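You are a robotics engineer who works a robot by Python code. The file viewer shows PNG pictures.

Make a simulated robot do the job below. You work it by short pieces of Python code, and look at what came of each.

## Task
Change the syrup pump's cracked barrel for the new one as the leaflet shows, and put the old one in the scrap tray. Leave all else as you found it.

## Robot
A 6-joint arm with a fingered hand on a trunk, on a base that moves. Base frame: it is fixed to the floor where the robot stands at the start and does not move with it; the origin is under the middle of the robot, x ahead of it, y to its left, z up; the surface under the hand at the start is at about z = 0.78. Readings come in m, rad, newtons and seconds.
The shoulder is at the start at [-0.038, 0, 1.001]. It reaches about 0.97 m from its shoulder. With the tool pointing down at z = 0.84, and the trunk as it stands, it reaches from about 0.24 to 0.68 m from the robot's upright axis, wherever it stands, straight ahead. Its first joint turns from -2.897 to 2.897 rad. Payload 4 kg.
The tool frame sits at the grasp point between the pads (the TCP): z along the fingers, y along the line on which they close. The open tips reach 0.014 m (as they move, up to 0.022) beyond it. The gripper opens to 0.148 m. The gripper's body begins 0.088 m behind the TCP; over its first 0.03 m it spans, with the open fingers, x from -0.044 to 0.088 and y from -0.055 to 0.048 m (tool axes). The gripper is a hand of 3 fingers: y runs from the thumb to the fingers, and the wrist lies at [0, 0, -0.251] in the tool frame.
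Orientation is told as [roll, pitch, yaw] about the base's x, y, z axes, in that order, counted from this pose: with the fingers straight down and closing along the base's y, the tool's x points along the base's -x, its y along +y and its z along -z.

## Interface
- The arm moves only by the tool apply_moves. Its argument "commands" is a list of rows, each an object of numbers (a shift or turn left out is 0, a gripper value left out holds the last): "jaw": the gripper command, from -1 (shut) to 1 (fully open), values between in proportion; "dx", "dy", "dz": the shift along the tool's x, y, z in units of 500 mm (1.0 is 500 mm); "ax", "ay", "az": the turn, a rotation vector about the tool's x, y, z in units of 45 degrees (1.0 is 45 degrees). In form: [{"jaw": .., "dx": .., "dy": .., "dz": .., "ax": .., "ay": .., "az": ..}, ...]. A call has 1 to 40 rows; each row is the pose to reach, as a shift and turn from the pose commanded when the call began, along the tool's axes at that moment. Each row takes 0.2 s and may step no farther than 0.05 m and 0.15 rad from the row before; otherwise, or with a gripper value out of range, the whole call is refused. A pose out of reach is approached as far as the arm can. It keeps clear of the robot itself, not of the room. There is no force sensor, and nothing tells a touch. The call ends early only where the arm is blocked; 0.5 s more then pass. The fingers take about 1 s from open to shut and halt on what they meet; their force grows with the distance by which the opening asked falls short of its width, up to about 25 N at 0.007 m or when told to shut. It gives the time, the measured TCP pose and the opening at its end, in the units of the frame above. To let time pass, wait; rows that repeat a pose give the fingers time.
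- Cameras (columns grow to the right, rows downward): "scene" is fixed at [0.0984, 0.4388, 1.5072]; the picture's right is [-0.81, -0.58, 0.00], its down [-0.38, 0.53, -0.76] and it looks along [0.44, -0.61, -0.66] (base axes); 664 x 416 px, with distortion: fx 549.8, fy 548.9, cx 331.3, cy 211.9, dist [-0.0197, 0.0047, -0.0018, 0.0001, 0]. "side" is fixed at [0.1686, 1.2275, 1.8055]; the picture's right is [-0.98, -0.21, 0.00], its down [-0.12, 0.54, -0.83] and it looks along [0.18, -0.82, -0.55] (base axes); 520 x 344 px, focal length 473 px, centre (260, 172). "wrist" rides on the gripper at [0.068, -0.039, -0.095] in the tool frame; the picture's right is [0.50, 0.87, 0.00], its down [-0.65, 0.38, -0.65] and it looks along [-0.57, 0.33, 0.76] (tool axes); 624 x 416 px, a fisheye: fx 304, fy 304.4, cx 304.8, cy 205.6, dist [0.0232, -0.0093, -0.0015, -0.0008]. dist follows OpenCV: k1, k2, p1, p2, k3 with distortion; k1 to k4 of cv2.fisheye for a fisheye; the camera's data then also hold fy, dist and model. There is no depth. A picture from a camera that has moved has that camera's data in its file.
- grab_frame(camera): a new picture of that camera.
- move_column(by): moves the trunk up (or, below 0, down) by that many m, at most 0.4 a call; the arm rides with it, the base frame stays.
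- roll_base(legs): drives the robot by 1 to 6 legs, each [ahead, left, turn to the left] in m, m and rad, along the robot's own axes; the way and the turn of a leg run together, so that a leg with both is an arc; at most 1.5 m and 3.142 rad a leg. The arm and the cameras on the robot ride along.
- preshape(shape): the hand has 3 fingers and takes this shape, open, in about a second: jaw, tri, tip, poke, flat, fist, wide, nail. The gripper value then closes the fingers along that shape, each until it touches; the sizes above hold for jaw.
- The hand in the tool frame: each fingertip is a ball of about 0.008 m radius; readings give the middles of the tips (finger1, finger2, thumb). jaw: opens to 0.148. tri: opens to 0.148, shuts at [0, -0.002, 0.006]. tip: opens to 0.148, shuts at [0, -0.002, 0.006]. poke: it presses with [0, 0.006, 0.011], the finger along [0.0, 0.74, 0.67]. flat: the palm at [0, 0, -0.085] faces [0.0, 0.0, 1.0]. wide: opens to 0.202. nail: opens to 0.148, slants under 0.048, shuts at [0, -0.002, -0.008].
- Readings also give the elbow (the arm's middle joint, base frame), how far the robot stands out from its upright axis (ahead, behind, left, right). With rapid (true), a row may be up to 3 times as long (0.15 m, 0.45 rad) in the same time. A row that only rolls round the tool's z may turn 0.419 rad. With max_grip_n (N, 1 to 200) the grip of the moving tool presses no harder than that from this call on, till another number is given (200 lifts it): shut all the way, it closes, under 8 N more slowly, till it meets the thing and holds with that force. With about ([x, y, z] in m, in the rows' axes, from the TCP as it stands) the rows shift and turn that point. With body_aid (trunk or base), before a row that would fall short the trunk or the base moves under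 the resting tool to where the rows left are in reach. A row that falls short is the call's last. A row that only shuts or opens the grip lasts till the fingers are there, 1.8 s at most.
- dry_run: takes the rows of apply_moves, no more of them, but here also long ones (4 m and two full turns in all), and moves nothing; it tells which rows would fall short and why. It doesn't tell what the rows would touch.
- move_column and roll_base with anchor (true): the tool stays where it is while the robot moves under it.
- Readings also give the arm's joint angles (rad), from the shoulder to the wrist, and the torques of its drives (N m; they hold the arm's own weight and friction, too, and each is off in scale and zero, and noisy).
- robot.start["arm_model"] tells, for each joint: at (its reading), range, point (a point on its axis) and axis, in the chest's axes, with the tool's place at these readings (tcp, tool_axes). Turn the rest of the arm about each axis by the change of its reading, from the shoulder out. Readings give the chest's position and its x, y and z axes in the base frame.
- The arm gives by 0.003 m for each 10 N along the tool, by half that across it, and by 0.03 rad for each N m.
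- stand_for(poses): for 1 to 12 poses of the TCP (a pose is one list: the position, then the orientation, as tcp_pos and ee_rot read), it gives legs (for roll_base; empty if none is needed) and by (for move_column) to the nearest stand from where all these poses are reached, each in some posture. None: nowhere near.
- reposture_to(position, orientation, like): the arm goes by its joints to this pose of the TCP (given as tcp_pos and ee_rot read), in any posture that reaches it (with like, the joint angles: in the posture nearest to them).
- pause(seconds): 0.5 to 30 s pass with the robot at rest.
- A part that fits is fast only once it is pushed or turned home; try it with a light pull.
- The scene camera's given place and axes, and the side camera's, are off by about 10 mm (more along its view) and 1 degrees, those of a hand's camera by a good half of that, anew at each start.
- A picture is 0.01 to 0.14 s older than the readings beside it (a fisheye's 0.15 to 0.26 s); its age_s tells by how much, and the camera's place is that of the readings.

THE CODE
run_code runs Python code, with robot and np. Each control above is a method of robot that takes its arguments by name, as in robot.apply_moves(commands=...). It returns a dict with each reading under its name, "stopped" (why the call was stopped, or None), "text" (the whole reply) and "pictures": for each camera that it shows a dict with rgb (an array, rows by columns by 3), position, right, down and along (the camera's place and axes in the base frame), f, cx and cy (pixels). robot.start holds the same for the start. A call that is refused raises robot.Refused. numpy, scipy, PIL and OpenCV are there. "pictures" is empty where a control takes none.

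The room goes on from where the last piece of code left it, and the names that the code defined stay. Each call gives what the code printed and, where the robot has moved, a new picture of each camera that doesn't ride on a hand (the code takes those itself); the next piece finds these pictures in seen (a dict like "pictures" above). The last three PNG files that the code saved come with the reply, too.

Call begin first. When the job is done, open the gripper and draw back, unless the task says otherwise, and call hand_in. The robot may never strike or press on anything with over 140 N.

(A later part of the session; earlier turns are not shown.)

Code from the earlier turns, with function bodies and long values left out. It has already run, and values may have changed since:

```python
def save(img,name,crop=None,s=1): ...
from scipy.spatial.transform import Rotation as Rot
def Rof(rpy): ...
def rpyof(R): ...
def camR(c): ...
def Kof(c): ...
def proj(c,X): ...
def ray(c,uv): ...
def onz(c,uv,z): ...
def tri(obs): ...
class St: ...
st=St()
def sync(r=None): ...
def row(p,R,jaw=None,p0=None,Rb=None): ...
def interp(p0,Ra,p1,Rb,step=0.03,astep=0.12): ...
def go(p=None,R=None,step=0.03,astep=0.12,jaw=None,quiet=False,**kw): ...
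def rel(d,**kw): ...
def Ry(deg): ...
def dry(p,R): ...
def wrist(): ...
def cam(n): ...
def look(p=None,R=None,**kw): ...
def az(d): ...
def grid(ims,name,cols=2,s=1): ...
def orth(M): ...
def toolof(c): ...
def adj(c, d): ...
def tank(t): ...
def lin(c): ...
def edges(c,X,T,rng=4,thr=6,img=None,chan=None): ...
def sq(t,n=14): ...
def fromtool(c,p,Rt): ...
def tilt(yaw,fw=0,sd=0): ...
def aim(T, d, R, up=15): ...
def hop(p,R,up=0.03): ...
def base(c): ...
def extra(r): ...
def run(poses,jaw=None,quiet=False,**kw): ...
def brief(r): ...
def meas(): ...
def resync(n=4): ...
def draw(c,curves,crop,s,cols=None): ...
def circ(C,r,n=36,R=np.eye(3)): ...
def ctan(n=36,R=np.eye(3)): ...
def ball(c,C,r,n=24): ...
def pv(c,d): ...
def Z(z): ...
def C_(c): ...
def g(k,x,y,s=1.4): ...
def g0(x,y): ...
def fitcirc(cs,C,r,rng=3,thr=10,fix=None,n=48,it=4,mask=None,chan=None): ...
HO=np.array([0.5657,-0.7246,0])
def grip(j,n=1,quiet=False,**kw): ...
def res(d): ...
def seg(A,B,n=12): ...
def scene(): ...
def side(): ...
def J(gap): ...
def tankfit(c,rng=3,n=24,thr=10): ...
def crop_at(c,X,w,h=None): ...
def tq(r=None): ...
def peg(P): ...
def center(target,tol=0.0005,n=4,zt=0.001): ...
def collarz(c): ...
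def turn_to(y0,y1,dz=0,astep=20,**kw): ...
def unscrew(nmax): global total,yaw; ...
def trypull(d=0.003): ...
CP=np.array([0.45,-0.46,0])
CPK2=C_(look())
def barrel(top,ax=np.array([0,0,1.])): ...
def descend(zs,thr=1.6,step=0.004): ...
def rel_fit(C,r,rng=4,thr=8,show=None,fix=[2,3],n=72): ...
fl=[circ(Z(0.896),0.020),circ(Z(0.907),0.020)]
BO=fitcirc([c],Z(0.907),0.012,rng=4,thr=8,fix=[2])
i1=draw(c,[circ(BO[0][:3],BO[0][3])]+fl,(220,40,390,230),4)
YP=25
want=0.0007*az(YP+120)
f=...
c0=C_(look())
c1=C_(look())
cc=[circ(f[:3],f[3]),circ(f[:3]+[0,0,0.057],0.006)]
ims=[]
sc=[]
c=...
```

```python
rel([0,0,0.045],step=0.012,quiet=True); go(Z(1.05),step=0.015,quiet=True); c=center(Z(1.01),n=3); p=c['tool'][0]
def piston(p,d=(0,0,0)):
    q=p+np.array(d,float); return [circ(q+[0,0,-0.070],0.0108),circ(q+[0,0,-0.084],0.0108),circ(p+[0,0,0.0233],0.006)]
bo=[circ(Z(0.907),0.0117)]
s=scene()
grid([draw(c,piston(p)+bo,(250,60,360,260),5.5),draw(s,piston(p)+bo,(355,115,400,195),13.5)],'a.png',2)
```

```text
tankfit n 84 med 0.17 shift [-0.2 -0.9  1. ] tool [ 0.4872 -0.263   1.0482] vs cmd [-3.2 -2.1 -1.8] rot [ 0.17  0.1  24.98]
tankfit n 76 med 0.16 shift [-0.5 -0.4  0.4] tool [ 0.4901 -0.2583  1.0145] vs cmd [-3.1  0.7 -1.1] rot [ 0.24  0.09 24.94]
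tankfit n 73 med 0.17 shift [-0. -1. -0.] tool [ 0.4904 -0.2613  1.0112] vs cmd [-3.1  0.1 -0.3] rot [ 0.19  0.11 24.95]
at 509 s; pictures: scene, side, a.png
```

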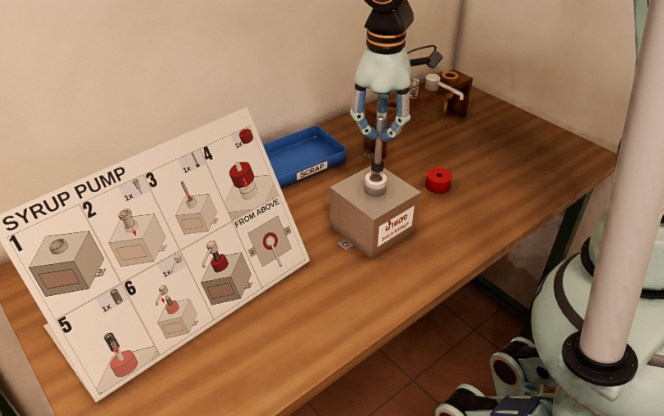

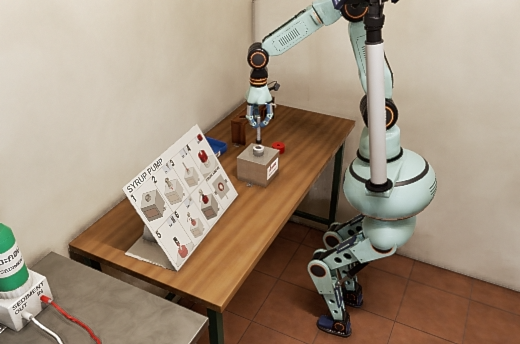

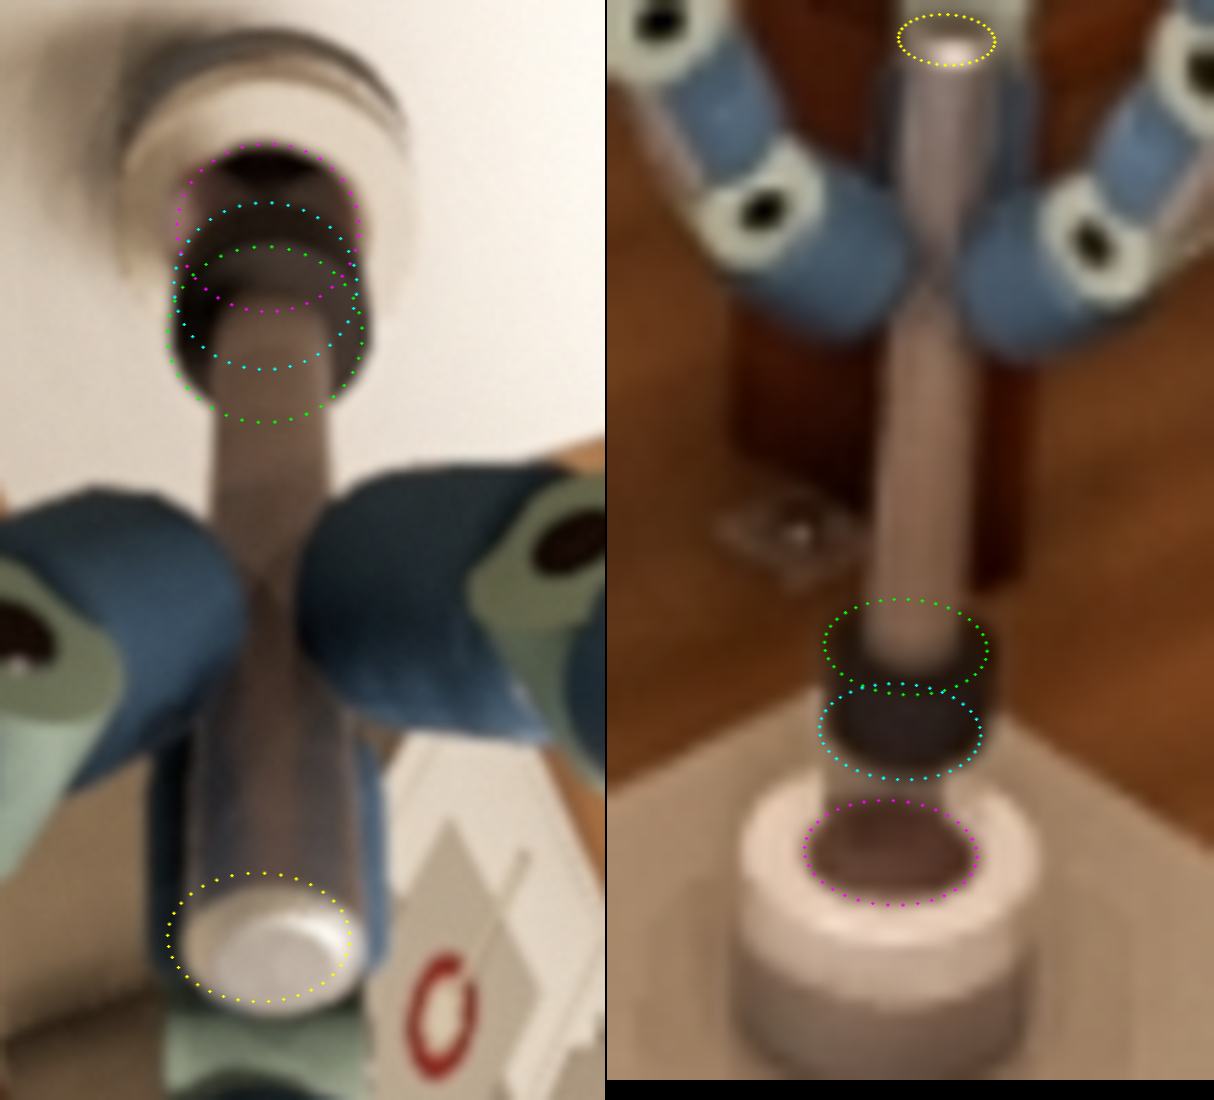

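```python
TP=np.array([0.4909,-0.2608,0])
rel([0.0004,0.0004,-0.014],step=0.005,quiet=True); c=center(TP+[0,0,0.996],n=4,tol=0.0004,zt=0.0015); p=c['tool'][0]
i1=draw(c,piston(p,(-0.0006,-0.0003,0))+bo,(250,60,360,260),4.5)
tq(); z=st.p[2]
ct=descend([z-0.003,z-0.005,z-0.007,z-0.009,z-0.012,z-0.016],thr=1.4)
c=tankfit(look()); p=c['tool'][0]
grid([i1,draw(c,piston(p,(-0.0006,-0.0003,0))+bo,(250,60,360,260),4.5),draw(scene(),piston(p,(-0.0006,-0.0003,0))+bo,(355,120,400,200),11)],'a.png',3)
```

```text
tankfit n 71 med 0.2 shift [ 0.5 -0.3  0.4] tool [ 0.4911 -0.2607  0.9969] vs cmd [-2.7  0.3 -0.6] rot [ 0.19  0.1  25.01]
cmdz 0.9975 err [-3.6  0.5 -0.5] tq [-0.62, -13.9, 0.11, -6.64, 0.01, -0.02, 0.03] gap 0.0083 tipz 0.0057 rot [ 0.2  0.1 24.9]
cmdz 0.9945 err [-3.  -0.  -0.7] tq [-0.35, -13.87, 0.1, -6.35, 0.03, -0.04, 0.0] gap 0.0083 tipz 0.0057 rot [ 0.2  0.1 24.9]
cmdz 0.9925 err [-3.1 -0.2 -1. ] tq [-0.37, -13.34, -0.06, -6.49, 0.07, -0.08, 0.01] gap 0.0083 tipz 0.0057 rot [ 0.2  0.1 24.9]
cmdz 0.9905 err [-3.1  0.3 -1.1] tq [-0.51, -13.57, 0.03, -6.38, 0.01, -0.05, 0.03] gap 0.0083 tipz 0.0057 rot [ 0.2  0.1 24.9]
cmdz 0.9885 err [-2.2  1.4 -0.3] tq [-0.42, -13.71, 0.1, -6.13, -0.02, -0.04, -0.01] gap 0.0083 tipz 0.0057 rot [ 0.2  0.1 24.9]
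cmdz 0.9855 err [-1.9  0.9  0.1] tq [-0.25, -14.33, 0.24, -6.22, 0.05, -0.09, -0.02] gap 0.0083 tipz 0.0057 rot [ 0.1  0.1 24.9]
cmdz 0.9815 err [-1.2  1.  -0.6] tq [-0.31, -13.83, -0.14, -6.24, 0.01, -0.08, 0.03] gap 0.0083 tipz 0.0057 rot [ 0.2  0.1 24.9]
tankfit n 71 med 0.26 shift [-1.  -0.5 -0. ] tool [ 0.4921 -0.2601  0.9807] vs cmd [-1.7  0.8 -0.8] rot [ 0.12  0.1  24.91]
at 515 s; pictures: scene, side, a.png
```

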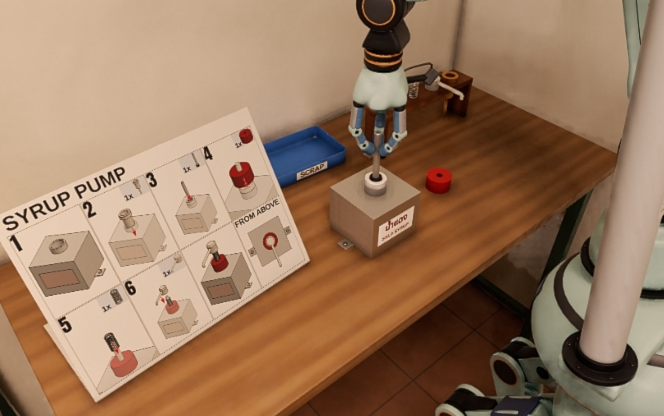

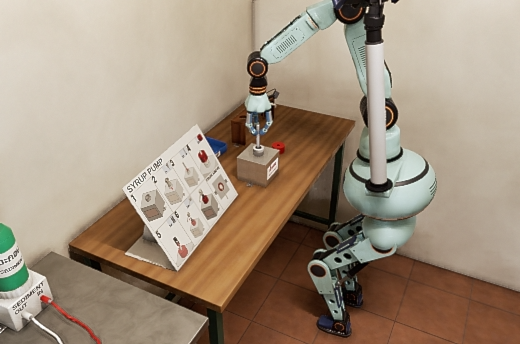

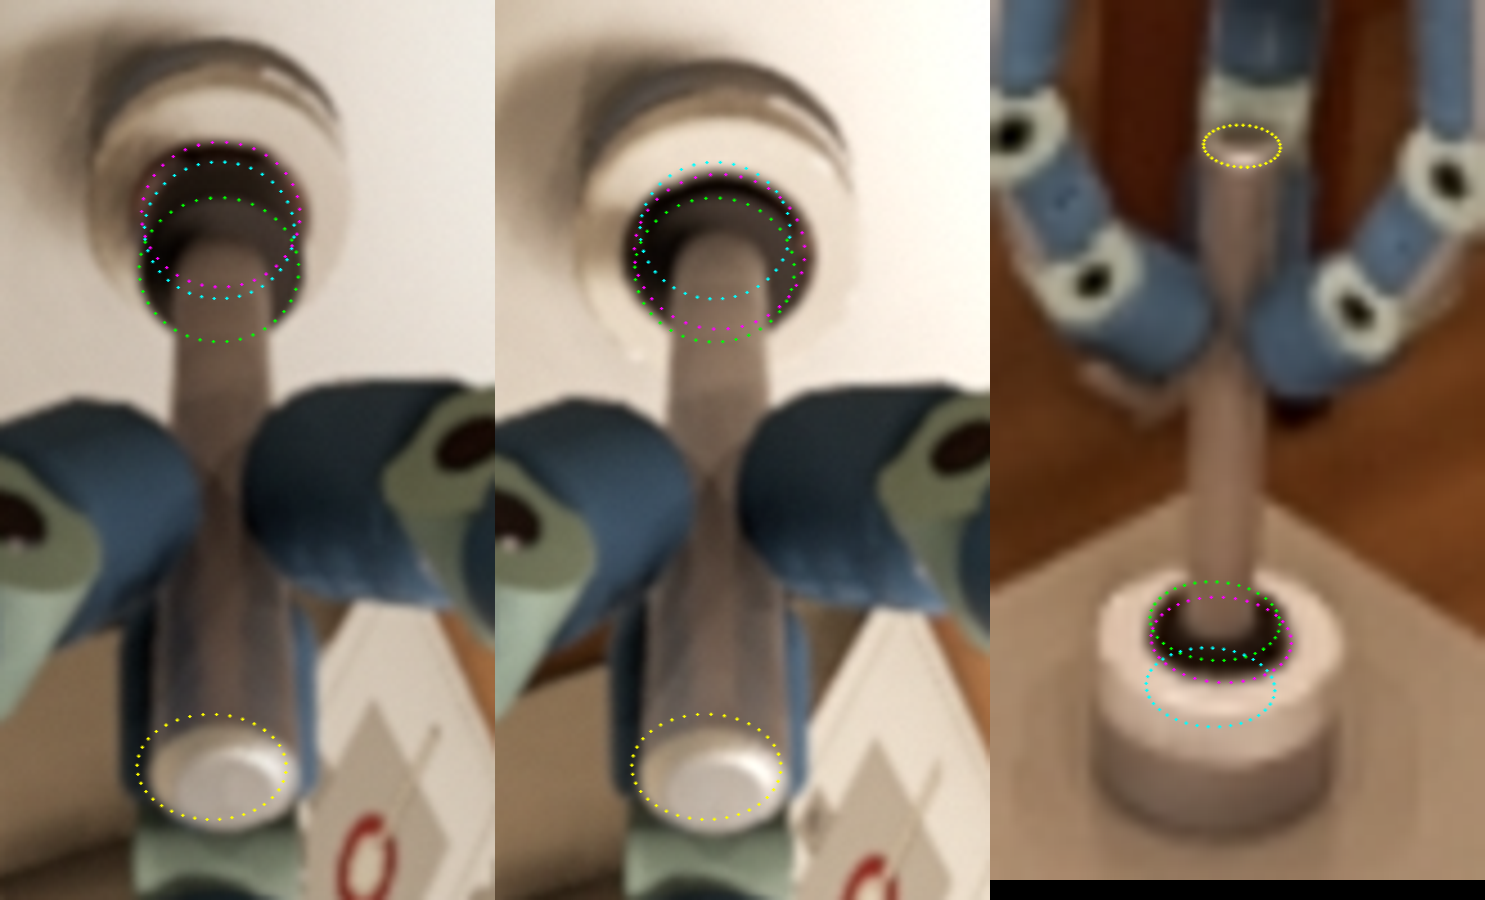

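```python
rel([-0.0008,-0.0005,0],quiet=True)
ct=descend([0.972,0.962,0.952,0.946,0.943,0.9415,0.940,0.9385,0.937],thr=1.6)
c=tankfit(look())
rel([0,0,0.0015],quiet=True); grip(J(0.022)); grip(J(0.045)); c1=tankfit(look())
rel([0,0,0.06],step=0.012,quiet=True); c2=tankfit(look())
cv=[circ(Z(0.907),0.020),circ(Z(0.964),0.006)]
grid([draw(c1,cv,(230,70,380,290),4),draw(c2,cv,(230,20,380,240),4),draw(scene(),cv,(355,120,400,200),11)],'a.png',3)
```

```text
cmdz 0.9720 err [-1.6 -0.7 -0.1] tq [-0.37, -14.55, 0.22, -5.8, -0.05, -0.06, 0.05] gap 0.0083 tipz 0.0057 rot [ 0.2  0.1 24.9]
cmdz 0.9620 err [-2.6  1.5  0.3] tq [-0.36, -13.57, 0.05, -6.3, 0.03, -0.08, -0.01] gap 0.0083 tipz 0.0057 rot [ 0.1  0.1 24.9]
cmdz 0.9520 err [-1.4 -1.3  0.1] tq [-0.39, -14.39, 0.2, -5.78, 0.01, -0.09, -0.04] gap 0.0083 tipz 0.0057 rot [ 0.1  0.1 24.9]
cmdz 0.9460 err [-1.6 -1.  -0.4] tq [-1.04, -14.47, 0.19, -5.65, -0.06, -0.06, 0.05] gap 0.0083 tipz 0.0057 rot [ 0.2  0.1 24.9]
cmdz 0.9430 err [-1.9 -1.  -0.8] tq [-1.24, -15.1, -0.02, -5.59, -0.02, -0.1, 0.04] gap 0.0083 tipz 0.0057 rot [ 0.2  0.1 24.9]
cmdz 0.9415 err [-1.2 -0.2 -0.9] tq [-0.52, -14.55, 0.13, -5.87, -0.04, -0.05, 0.02] gap 0.0083 tipz 0.0057 rot [ 0.2  0.1 24.9]
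cmdz 0.9400 err [-3.3 -1.  -0.4] tq [-0.1, -14.17, 0.17, -6.18, 0.06, 0.09, -0.04] gap 0.0083 tipz 0.0057 rot [ 0.1  0.1 24.9]
cmdz 0.9385 err [-2.5 -1.2  1.6] tq [-0.9, -13.78, 0.02, -4.52, 0.0, 0.18, 0.02] gap 0.0083 tipz 0.0057 rot [ 0.1  0.  24.9]
cmdz 0.9370 err [-2.3 -1.3  2.8] tq [-0.48, -11.47, 0.11, -4.36, 0.1, -0.04, -0.03] gap 0.0084 tipz 0.0057 rot [ 0.1  0.  24.9]
contact
tankfit n 68 med 0.29 shift [ 0.  -0.2  0.4] tool [ 0.4902 -0.262   0.9393] vs cmd [-2.8 -0.6  2.3] rot [ 0.16  0.01 25.02]
jaw -0.7027027027027026 gap 0.0238 [[0.0169, 0.0094, 0.0047], [-0.0162, 0.0089, 0.0056], [0.0007, -0.0194, 0.0055]] [0.4893, -0.2637, 0.9373]
jaw -0.3918918918918919 gap 0.0469 [[0.0278, 0.0156, 0.0049], [-0.0265, 0.0154, 0.0062], [0.0003, -0.0308, 0.0046]] [0.4894, -0.2636, 0.9374]
tankfit n 76 med 0.34 shift [ 0.7 -0.2 -0.4] tool [ 0.4907 -0.2628  0.9383] vs cmd [-2.3 -1.3 -0.2] rot [ 0.14  0.08 24.98]
tankfit n 76 med 0.26 shift [-0.6 -1.2 -0.1] tool [ 0.4914 -0.2622  0.9987] vs cmd [-1.6 -0.7  0.2] rot [ 0.22  0.08 24.92]
at 527 s; pictures: scene, side, a.png
```

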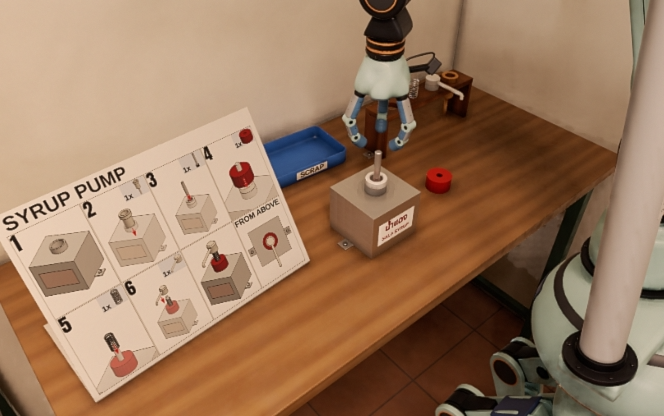

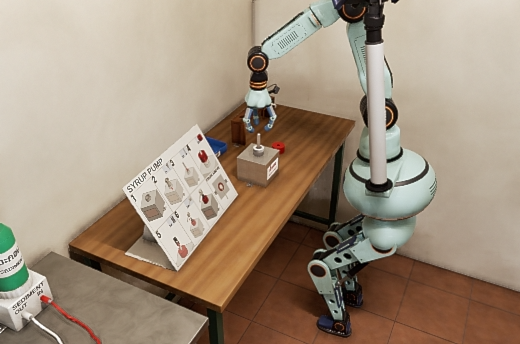

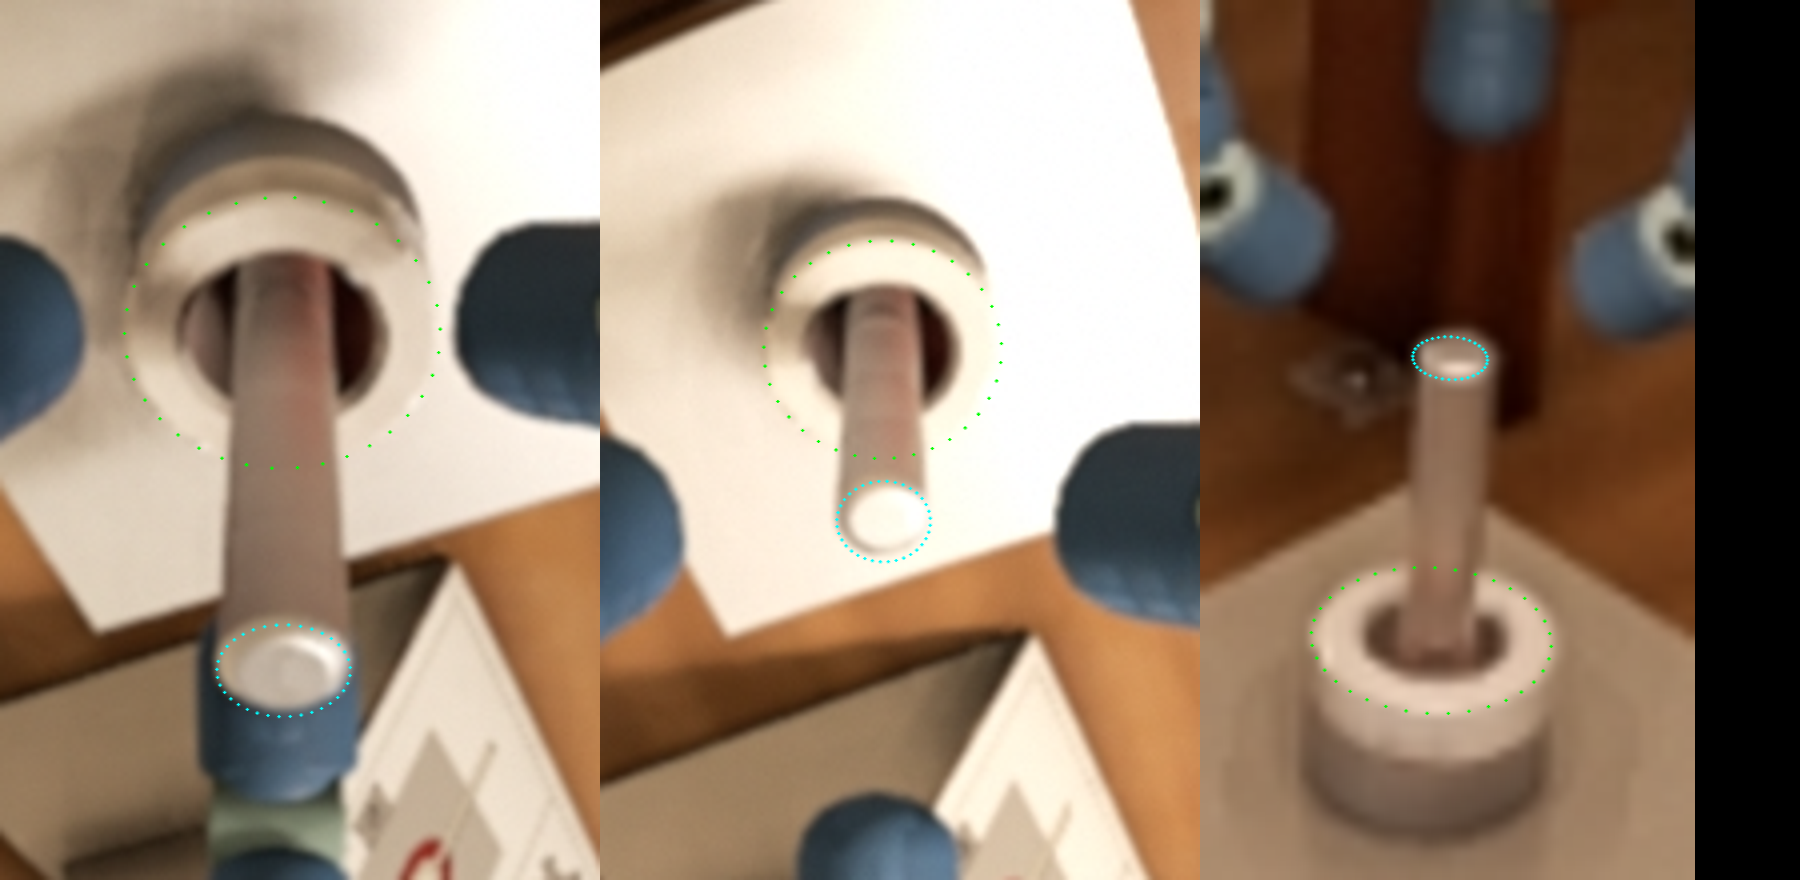

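```python
rod=fitcirc([c2],Z(0.964),0.0058,rng=3,thr=4,fix=[2]); print(rod)
f0=fitcirc([CPK2],CP+[0,0,0.809],0.027,rng=5,thr=8,fix=[2]); print(f0); CPn=f0[0][:3]*[1,1,0]
rel([0,0,0.02],quiet=True); go(CPn+[0,0,1.0],step=0.025,jaw=J(0.08),quiet=True); go(CPn+[0,0,0.85],step=0.02,quiet=True); resync(4); go(CPn+[0,0,0.802],Ry(25),step=0.01)
want=0.0004*az(25+120)
for i in range(3):
    c,f,e=rel_fit(CPn+[0,0,0.809],0.027,rng=5)
    d=(e-want)*[1,1,0]
    if np.linalg.norm(d)<0.0007: break
    rel(d*0.9,quiet=True)
grip(J(0.062)); grip(-1,max_grip_n=18); c1,f1,e1=rel_fit(CPn+[0,0,0.809],0.027,rng=5); tq()
grid([draw(c,[circ(f[:3],f[3])],(160,70,450,300),2.8),draw(c1,[circ(f1[:3],f1[3])],(160,70,450,300),2.8)],'a.png')
```

```text
(array([ 0.4896, -0.2612,  0.964 ,  0.0046]), np.float64(0.32), 49)
(array([ 0.4479, -0.4595,  0.809 ,  0.0271]), np.float64(0.14), 48)
resync [-0.0021  0.0004 -0.0013] [0.0006 0.0006 0.0006] [-0.3187  0.2396  0.0868]
t 535.8 tcp [0.4468, -0.4602, 0.8027] err mm [-1.1 -0.7  0.7] rot [ 0.1 -0.1 25. ] gap 0.0795 stop None
tool [ 0.4476 -0.4601  0.8023] obj (array([ 0.4488, -0.4583,  0.809 ,  0.0271]), np.float64(0.48), 74) obj-tool mm [1.2 1.9 6.7]
tool [ 0.45   -0.4587  0.8016] obj (array([ 0.4487, -0.4588,  0.809 ,  0.027 ]), np.float64(0.17), 73) obj-tool mm [-1.3 -0.1  7.4]
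tool [ 0.45   -0.4587  0.8016] obj (array([ 0.4487, -0.4589,  0.809 ,  0.027 ]), np.float64(0.16), 73) obj-tool mm [-1.3 -0.1  7.4]
jaw -0.16216216216216217 gap 0.0615 [[0.0327, 0.019, 0.0063], [-0.0329, 0.0186, 0.0058], [0.0004, -0.0383, 0.0059]] [0.4487, -0.4602, 0.8027]
jaw -1 gap 0.0499 [[0.0268, 0.0162, 0.0042], [-0.0287, 0.0158, 0.005], [0.0003, -0.0326, 0.0051]] [0.4487, -0.4602, 0.8026]
tool [ 0.4488 -0.46    0.8025] obj (array([ 0.4501, -0.4582,  0.809 ,  0.0273]), np.float64(0.48), 74) obj-tool mm [1.3 1.8 6.5]
cmdz 0.8020 err [ 1.1 -1.6  0.6] tq [0.43, -16.98, 0.15, -3.52, 0.03, -0.04, -0.03] gap 0.0499 tipz 0.0048 rot [ 0.  -0.1 25. ]
at 542 s; pictures: scene, side, a.png
```

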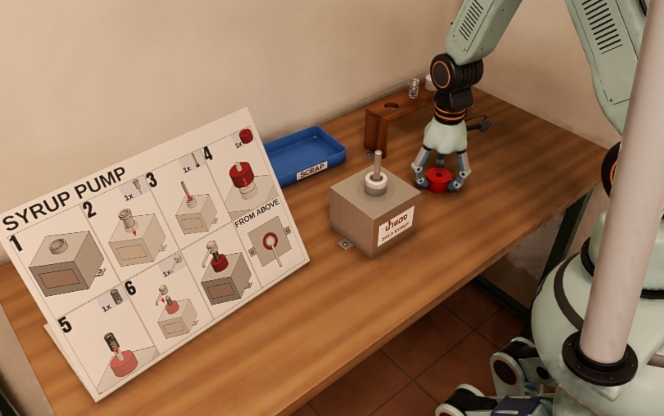

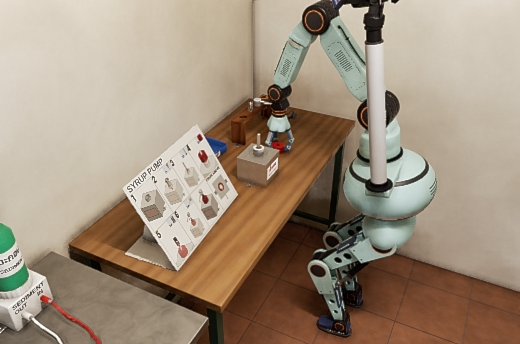

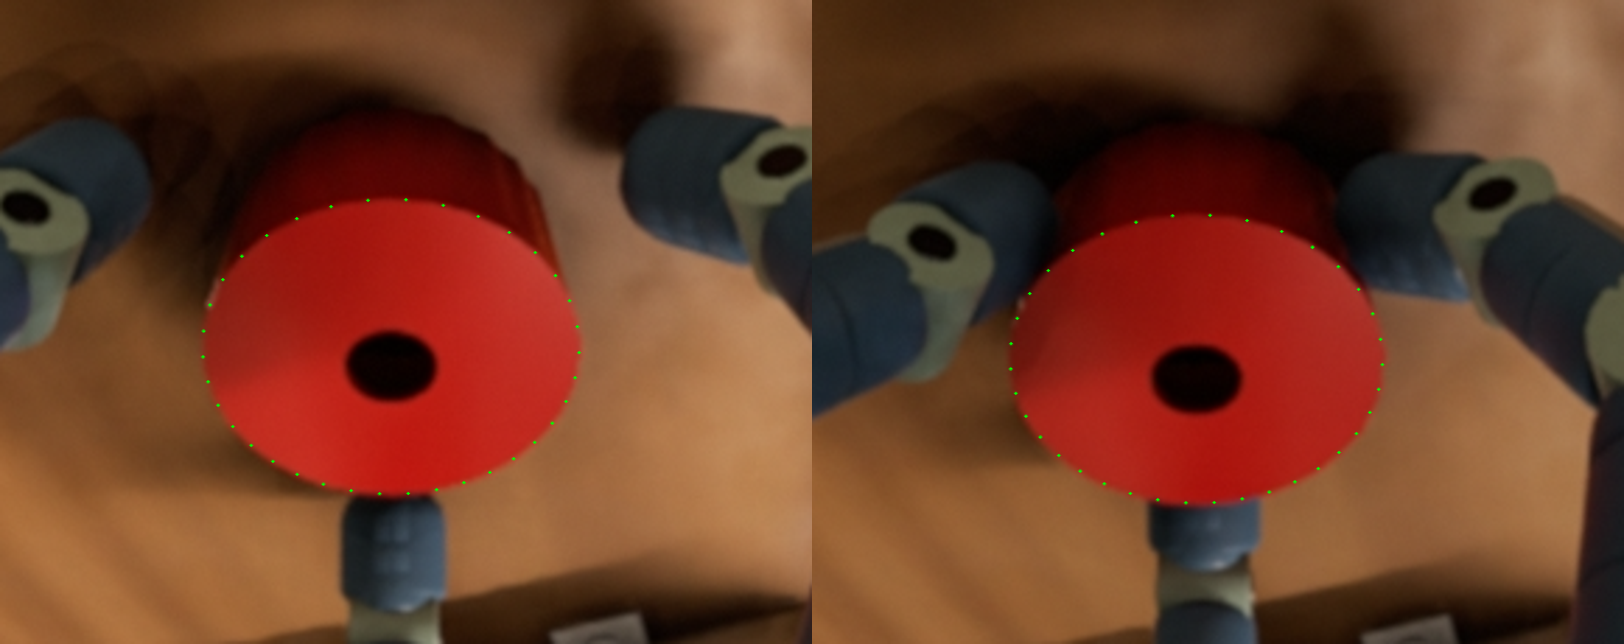

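```python
rel([0,0,0.03],step=0.006,quiet=True); go([*st.p[:2],1.02],step=0.025,quiet=True); go(Z(1.02),step=0.02,quiet=True)
RT=np.array([0.4899,-0.2614,0])
c=center(RT+[0,0,1.0],n=3)
fc=fitcirc([c],c['tool'][0]+[0,0,0.0085],0.027,rng=5,thr=8,fix=[3],n=72); print(fc,(fc[0][:3]-c['tool'][0])*1000)
i0=draw(scene(),[circ(RT+[0,0,0.964],0.006),circ(c['tool'][0]+[0,0,0.0085],0.027),circ(c['tool'][0]+[0,0,0.0085],0.007)],(345,110,410,200),9)
rel([0,0,-0.028],step=0.007,quiet=True); c=center(RT+[0,0,0.968],n=3,zt=0.002); tq()
grid([i0,draw(c,[circ(RT+[0,0,0.964],0.006),circ(c['tool'][0]+[0,0,0.0085],0.007)],(200,60,410,270),3.8)],'a.png')
```

```text
tankfit n 62 med 0.18 shift [ 0.4 -0.4  0.6] tool [ 0.4891 -0.2635  1.0216] vs cmd [-1.2 -2.6  1.6] rot [-0.02 -0.1  24.97]
tankfit n 56 med 0.22 shift [-0.6 -0.  -0.4] tool [ 0.489  -0.2614  1.0016] vs cmd [-2.  -2.4  1. ] rot [-0.03 -0.15 25.08]
tankfit n 56 med 0.24 shift [-0.8 -0.5  0.2] tool [ 0.4907 -0.2611  1.    ] vs cmd [-1.2 -2.   0.8] rot [-0.01 -0.12 25.09]
(array([ 0.4912, -0.2604,  1.0082,  0.027 ]), np.float64(0.25), 72) [0.5339 0.6145 8.2655]
tankfit n 51 med 0.3 shift [-0.8 -0.   0.9] tool [ 0.4916 -0.261   0.9738] vs cmd [-0.3 -1.9  2.6] rot [ 0.02 -0.12 25.15]
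tankfit n 51 med 0.31 shift [-0.9  0.2  0.2] tool [ 0.4897 -0.2612  0.9677] vs cmd [-0.6 -1.8  1.8] rot [-0.01 -0.14 25.14]
cmdz 0.9659 err [-0.  -1.7  1.7] tq [-0.55, -13.93, 0.13, -6.26, 0.01, -0.03, -0.03] gap 0.0498 tipz 0.0051 rot [ 0.  -0.2 25.2]
at 554 s; pictures: scene, side, a.png
```

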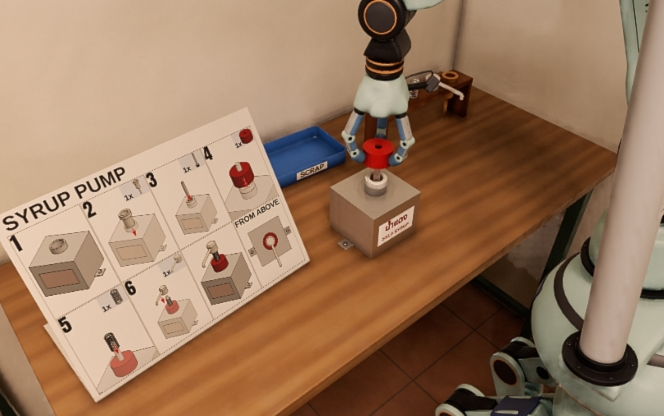

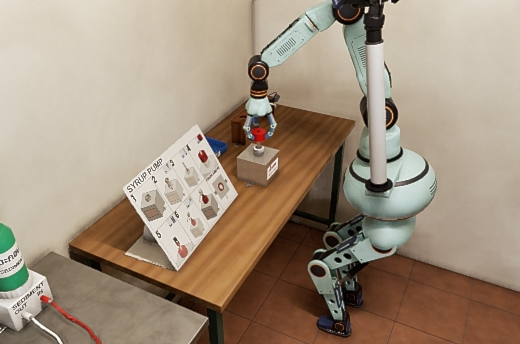

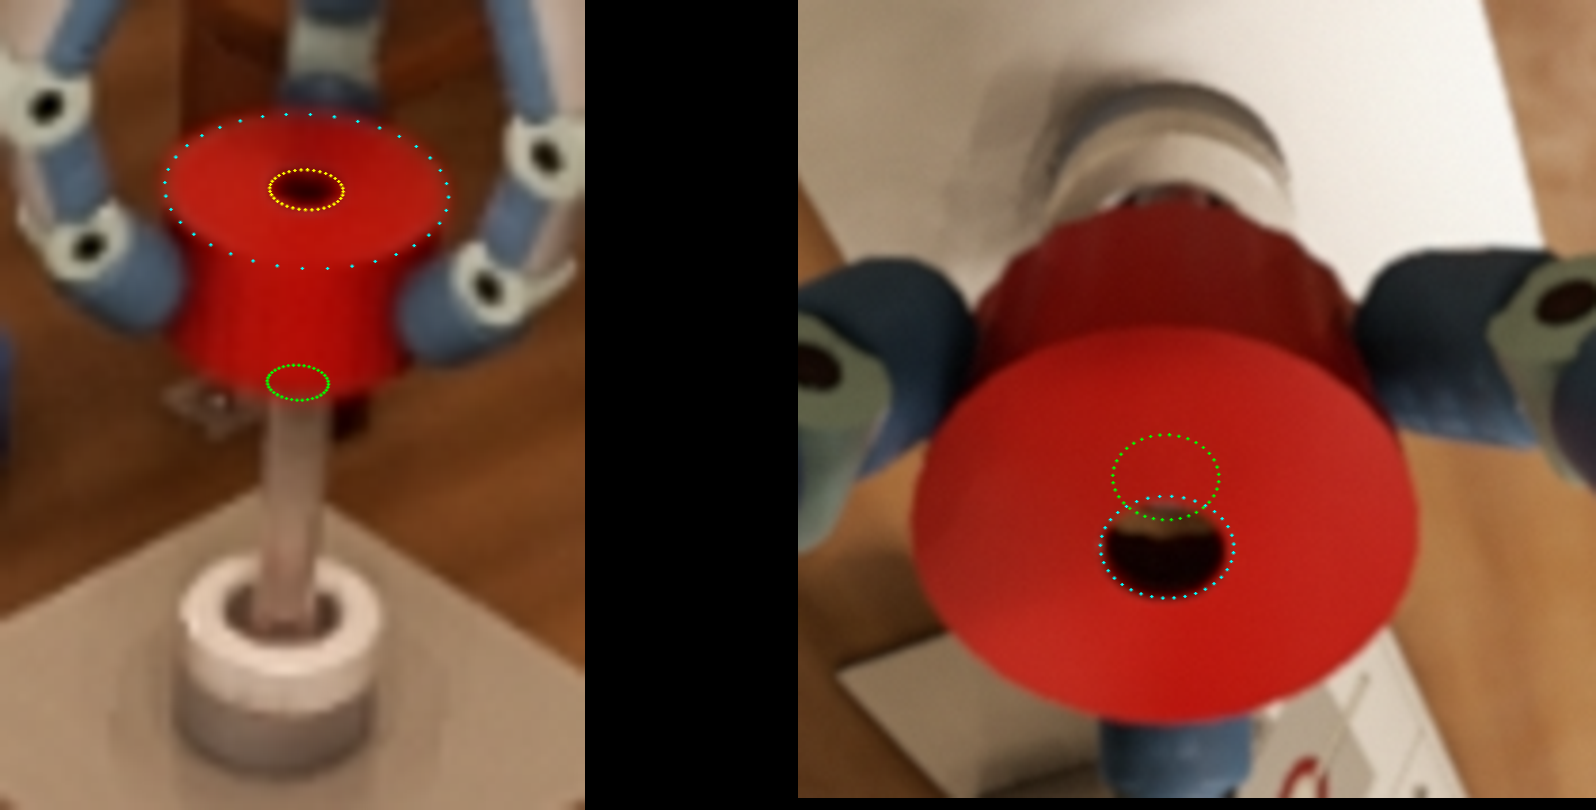

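```python
rel([-0.0002,-0.0005,0],quiet=True)
ct=descend([0.962,0.960,0.958,0.956,0.953,0.949],thr=1.5)
c=tankfit(look())
grid([draw(c,[circ(RT+[0,0,0.964],0.006)],(200,60,410,300),3.5),draw(scene(),[circ(RT+[0,0,0.964],0.006)],(345,115,410,205),9)],'a.png')
```

```text
cmdz 0.9620 err [-0.7 -2.7  1.5] tq [-0.65, -13.58, 0.07, -6.15, -0.05, -0.1, 0.05] gap 0.0498 tipz 0.005 rot [ 0.  -0.2 25.2]
cmdz 0.9600 err [-0.8 -2.6  1.5] tq [-0.48, -14.15, 0.23, -6.4, 0.04, -0.09, -0.03] gap 0.0498 tipz 0.0051 rot [ 0.  -0.2 25.2]
cmdz 0.9580 err [ 0.2 -2.6  0.9] tq [-0.48, -14.07, 0.25, -5.9, -0.03, -0.09, 0.01] gap 0.0498 tipz 0.0051 rot [ 0.  -0.2 25.2]
cmdz 0.9560 err [ 0.9 -0.5  1.5] tq [-0.61, -14.0, 0.03, -5.75, -0.03, -0.12, 0.02] gap 0.0498 tipz 0.0051 rot [ 0.  -0.2 25.2]
cmdz 0.9530 err [-1.6 -2.5  1.5] tq [-0.61, -14.55, 0.22, -5.98, -0.01, -0.07, -0.02] gap 0.0498 tipz 0.0051 rot [ 0.  -0.2 25.2]
cmdz 0.9490 err [ 0.1 -1.5  1.4] tq [-0.45, -13.96, 0.06, -5.76, 0.0, -0.08, 0.01] gap 0.0498 tipz 0.0051 rot [ 0.  -0.2 25.2]
tankfit n 61 med 0.35 shift [-1.  -0.1  0.2] tool [ 0.4893 -0.2616  0.9503] vs cmd [-0.8 -1.7  1.3] rot [-0.04 -0.1  25.08]
at 558 s; pictures: scene, side, a.png
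```

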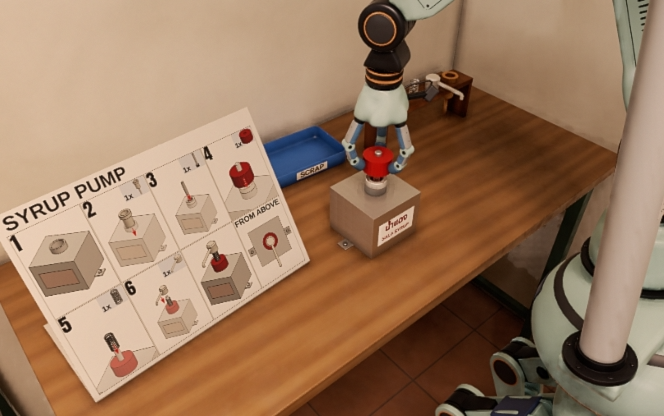

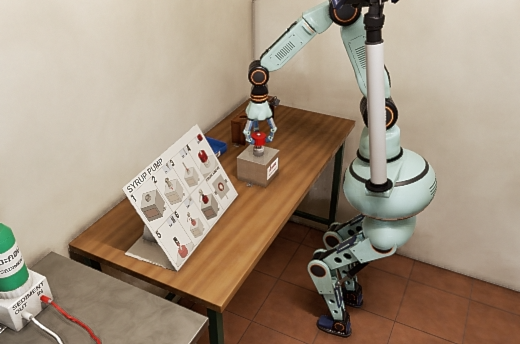

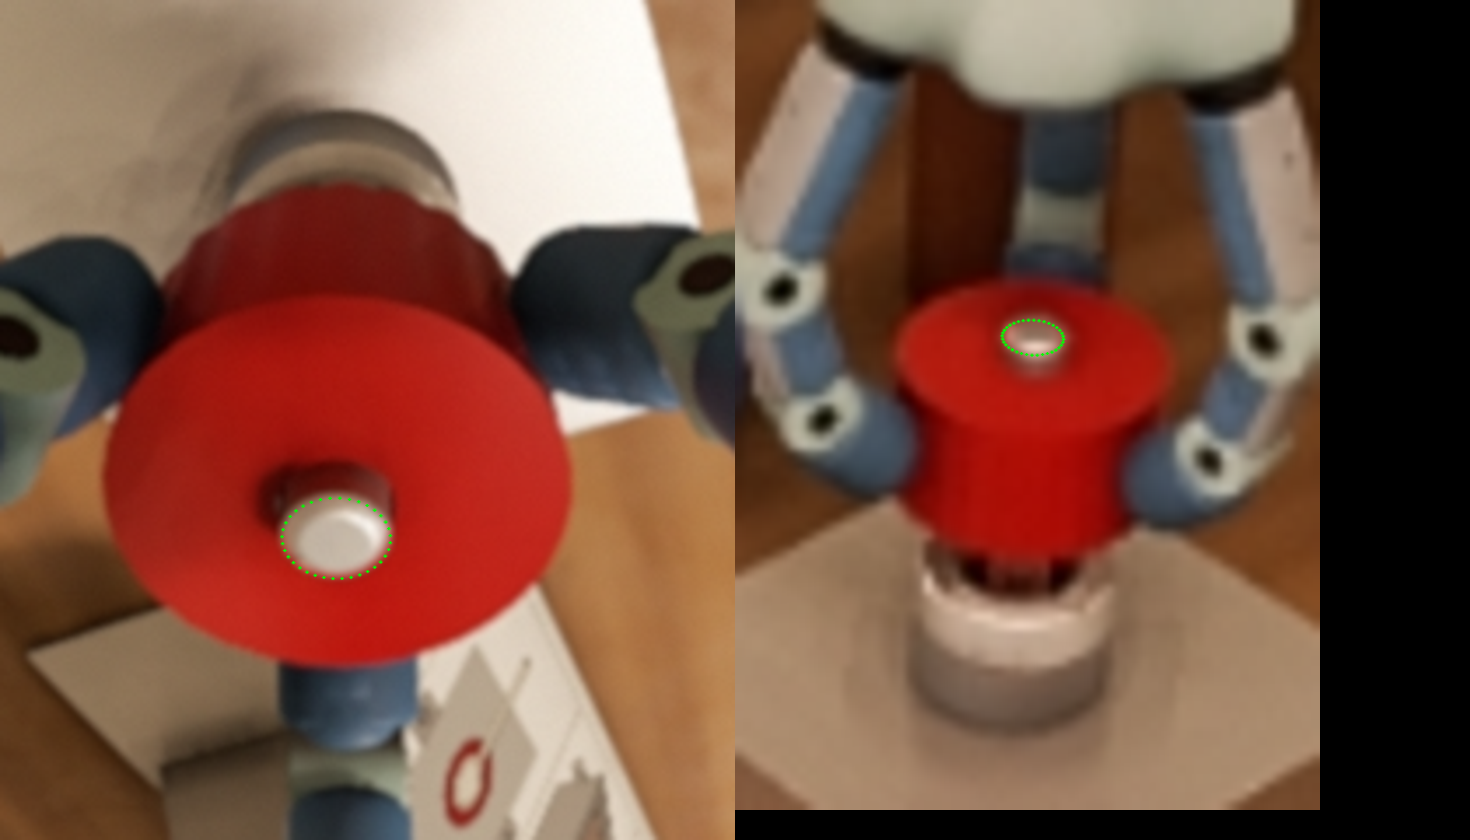

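```python
rel([0.0006,0.0002,-0.014],step=0.005,quiet=True); turn_to(25,75,astep=12); yaw=75
off=0.0007*az(75+25)
c=center(Z(0.933)-off,n=3,zt=0.002); tq(); z=st.p[2]-c['tool'][0][2]
ct=descend([zz+z for zz in [0.929,0.926,0.922,0.918,0.915,0.9135,0.912,0.9105,0.909,0.9075]],thr=1.8)
c=tankfit(look())
def collarz(c,z0=0.912): return fitcirc([c],Z(z0),0.027,rng=5,thr=8,fix=[0,1],n=72)
print(collarz(c,c['tool'][0][2]+0.0083))
cv=[circ(Z(0.9208),0.027),circ(Z(0.964),0.006)]
grid([draw(c,cv,(160,70,450,360),2.8),draw(scene(),cv,(335,120,425,210),9)],'a.png')
```

```text
tankfit n 55 med 0.49 shift [ 0.1 -1.8 -0.5] tool [ 0.4903 -0.2623  0.9381] vs cmd [-0.4 -2.6  3.1] rot [ 0.05 -0.01 74.89]
tankfit n 54 med 0.41 shift [-0.3 -1.3  0.3] tool [ 0.4896 -0.2616  0.9326] vs cmd [-1.3 -2.5  2.1] rot [ 0.1  -0.02 74.87]
tankfit n 55 med 0.43 shift [ 0.1 -0.8  0.3] tool [ 0.4909 -0.2618  0.9325] vs cmd [-0.8 -2.7  1.7] rot [ 0.04 -0.01 74.92]
cmdz 0.9308 err [-1.  -2.1  1.6] tq [-0.67, -14.77, 0.18, -5.65, 0.01, -0.09, 0.0] gap 0.0498 tipz 0.005 rot [ 0.1  0.  74.9]
cmdz 0.9273 err [-0.9 -1.9  1.9] tq [-0.29, -14.86, 0.09, -5.53, -0.01, -0.11, 0.02] gap 0.0498 tipz 0.005 rot [ 0.1  0.  74.9]
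cmdz 0.9243 err [-1.1 -2.3  2.5] tq [-0.62, -14.94, 0.24, -5.5, 0.02, -0.06, -0.02] gap 0.0498 tipz 0.005 rot [ 0.1  0.  74.9]
cmdz 0.9203 err [-1.3 -3.1  2.8] tq [-0.56, -15.58, 0.2, -5.94, 0.02, 0.0, 0.0] gap 0.0498 tipz 0.005 rot [ 0.1  0.  74.9]
cmdz 0.9163 err [ 0.6 -2.6  2.7] tq [-0.95, -15.36, 0.25, -5.22, 0.0, -0.01, 0.02] gap 0.0498 tipz 0.005 rot [ 0.1  0.  74.9]
cmdz 0.9133 err [-0.3 -0.6  2.3] tq [-0.84, -13.75, 0.26, -5.1, 0.03, -0.45, 0.04] gap 0.05 tipz 0.005 rot [ 0.1  0.  74.9]
cmdz 0.9118 err [-1.5 -2.3  2.7] tq [-0.43, -14.81, 0.12, -5.76, 0.14, -0.44, -0.06] gap 0.05 tipz 0.005 rot [ 0.1  0.  74.9]
cmdz 0.9103 err [-0.6 -1.8  2.4] tq [-1.84, -13.51, 0.13, -5.6, 0.25, -0.92, 0.04] gap 0.05 tipz 0.0048 rot [-0.1  0.1 74.9]
cmdz 0.9088 err [-0.6 -1.8  3.8] tq [-1.1, -12.8, -0.01, -5.23, 0.28, -0.98, -0.05] gap 0.05 tipz 0.0051 rot [-0.1  0.1 74.9]
cmdz 0.9073 err [-0.5 -1.8  5.1] tq [-1.02, -11.71, 0.2, -4.79, 0.23, -0.96, -0.06] gap 0.05 tipz 0.0051 rot [-0.1  0.1 74.9]
contact
tankfit n 67 med 0.36 shift [-0.5 -0.8  0.4] tool [ 0.4904 -0.2617  0.9124] vs cmd [-1.3 -2.6  5.1] rot [-0.02  0.04 74.89]
(array([ 0.4904, -0.2609,  0.9208,  0.0271]), np.float64(0.26), 64)
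at 568 s; pictures: scene, side, a.png
```

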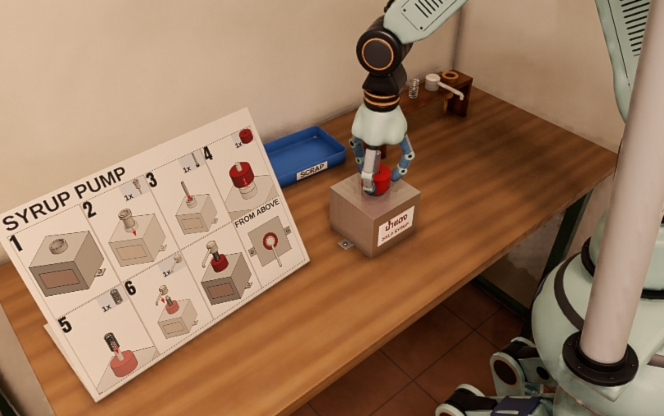

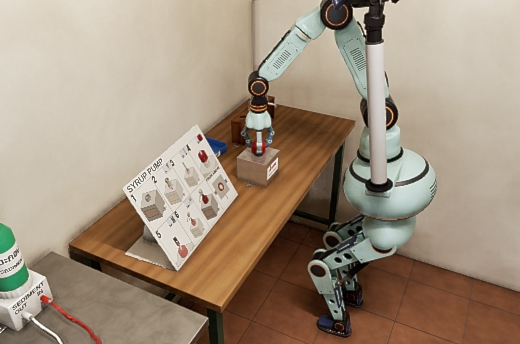

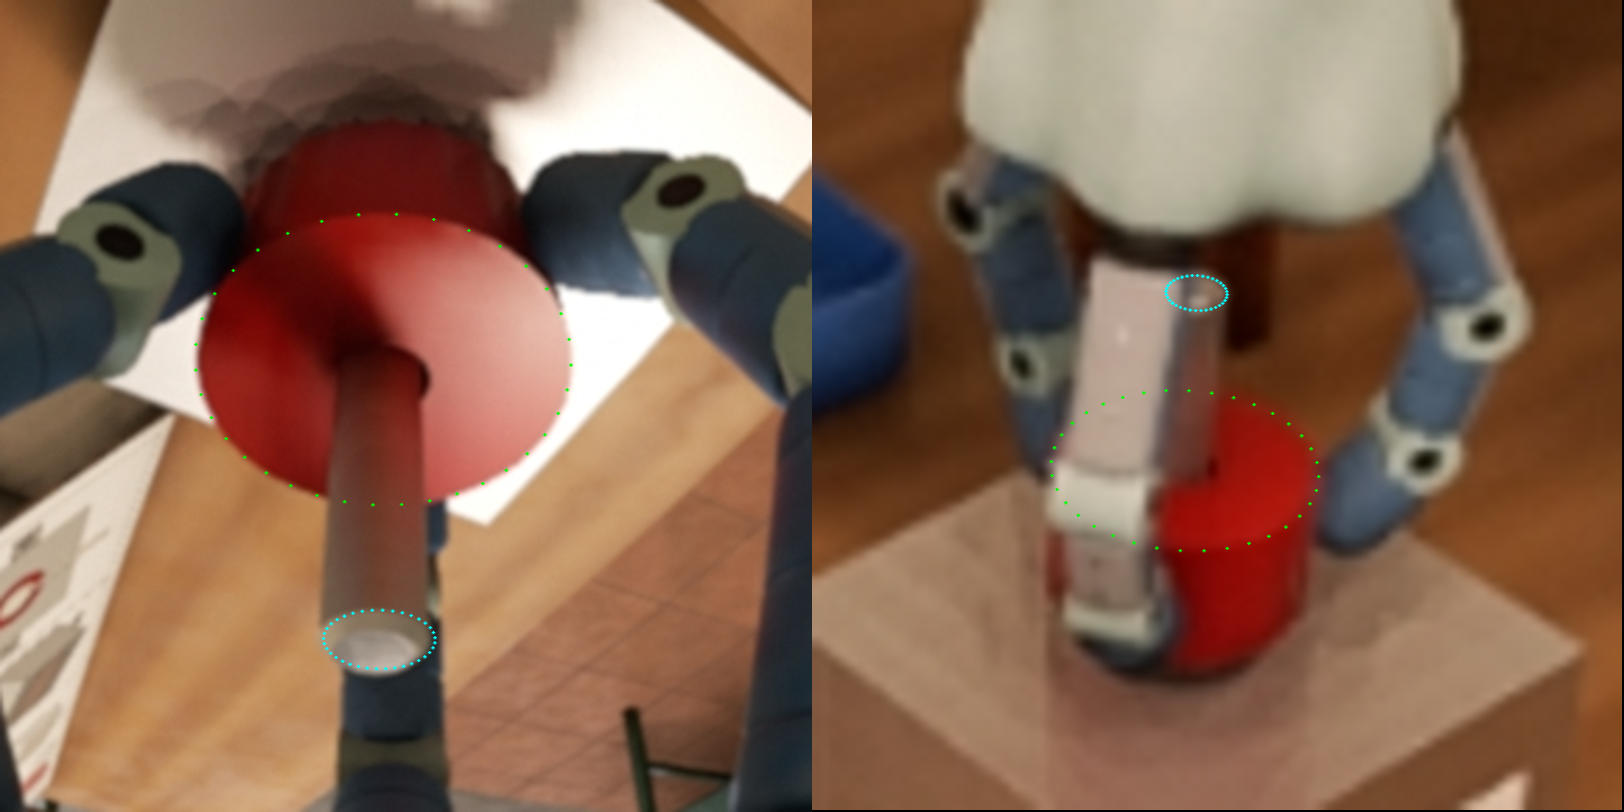

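```python
rel([-0.0005,0,0.0005],quiet=True)
turned=0
def screw(n,lim=0.35,d=15,show=2):
    global yaw,turned
    for i in range(n):
        r=turn_to(yaw,yaw-d,-0.003*d/360,astep=8); yaw-=d; turned+=d
        t7=st.r['joint torques'][6]
        if i%show==show-1 or abs(t7)>0.15: print(turned,yaw,end=' '); tq()
        if abs(t7)>lim or r['stopped']: print('torque limit'); return True
    return False
screw(20)
c=tankfit(look()); print(collarz(c,c['tool'][0][2]+0.0083))
grid([draw(c,cv,(160,70,450,360),2.8),draw(scene(),cv,(335,120,425,210),9)],'a.png')
```

```text
30 45 cmdz 0.9076 err [-1.6 -2.3  5.6] tq [-1.28, -13.0, 0.19, -6.02, 0.21, -0.82, 0.02] gap 0.0511 tipz 0.0051 rot [ 0.2  0.  45.3]
60 15 cmdz 0.9073 err [-1.9 -2.1  5.6] tq [-1.11, -12.86, 0.19, -5.62, 0.2, -0.7, 0.04] gap 0.0512 tipz 0.0053 rot [ 0.2 -0.1 15.2]
90 -15 cmdz 0.9071 err [-1.2 -0.4  4.1] tq [-1.14, -12.6, 0.0, -5.76, 0.19, -0.67, 0.02] gap 0.0515 tipz 0.0052 rot [  0.1   0.1 -14.7]
120 -45 cmdz 0.9068 err [-0.9 -0.1  4.1] tq [-0.71, -13.37, 0.25, -5.62, 0.14, -0.69, 0.06] gap 0.0515 tipz 0.0054 rot [  0.1   0.1 -45. ]
150 -75 cmdz 0.9066 err [-1.3 -1.2  3.8] tq [-0.55, -13.43, 0.01, -4.17, 0.11, -0.25, 0.01] gap 0.0515 tipz 0.0053 rot [  0.1   0.1 -74.7]
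180 -105 cmdz 0.9063 err [-1.2 -1.4  3.8] tq [-0.46, -13.22, 0.21, -4.05, 0.05, -0.17, 0.03] gap 0.0515 tipz 0.0054 rot [   0.2    0.2 -104.9]
210 -135 cmdz 0.9061 err [-1.1 -1.4  4.3] tq [-0.67, -12.76, 0.22, -4.58, 0.1, -0.09, 0.02] gap 0.0518 tipz 0.0055 rot [   0.2    0.2 -134.9]
240 -165 cmdz 0.9058 err [-1.1 -1.7  4.4] tq [-1.02, -14.23, 0.17, -4.53, 0.08, -0.1, 0.06] gap 0.0514 tipz 0.0058 rot [  -0.2    0.2 -165.1]
270 -195 cmdz 0.9056 err [-1.3 -1.8  4.5] tq [-1.35, -14.01, 0.12, -4.32, 0.24, -0.1, 0.06] gap 0.0512 tipz 0.0058 rot [ -0.2   0.  165.1]
300 -225 cmdz 0.9053 err [-0.5 -1.9  3.3] tq [-1.13, -14.17, 0.1, -4.44, 0.06, -0.14, 0.0] gap 0.0517 tipz 0.0058 rot [  0.    0.1 135.1]
tankfit n 67 med 0.44 shift [0.5 0.  0.6] tool [ 0.4913 -0.261   0.9099] vs cmd [ 0.1 -1.9  4.6] rot [ -0.02   0.08 135.09]
(array([ 0.4904, -0.2609,  0.9185,  0.0271]), np.float64(0.27), 64)
at 583 s; pictures: scene, side, a.png
```

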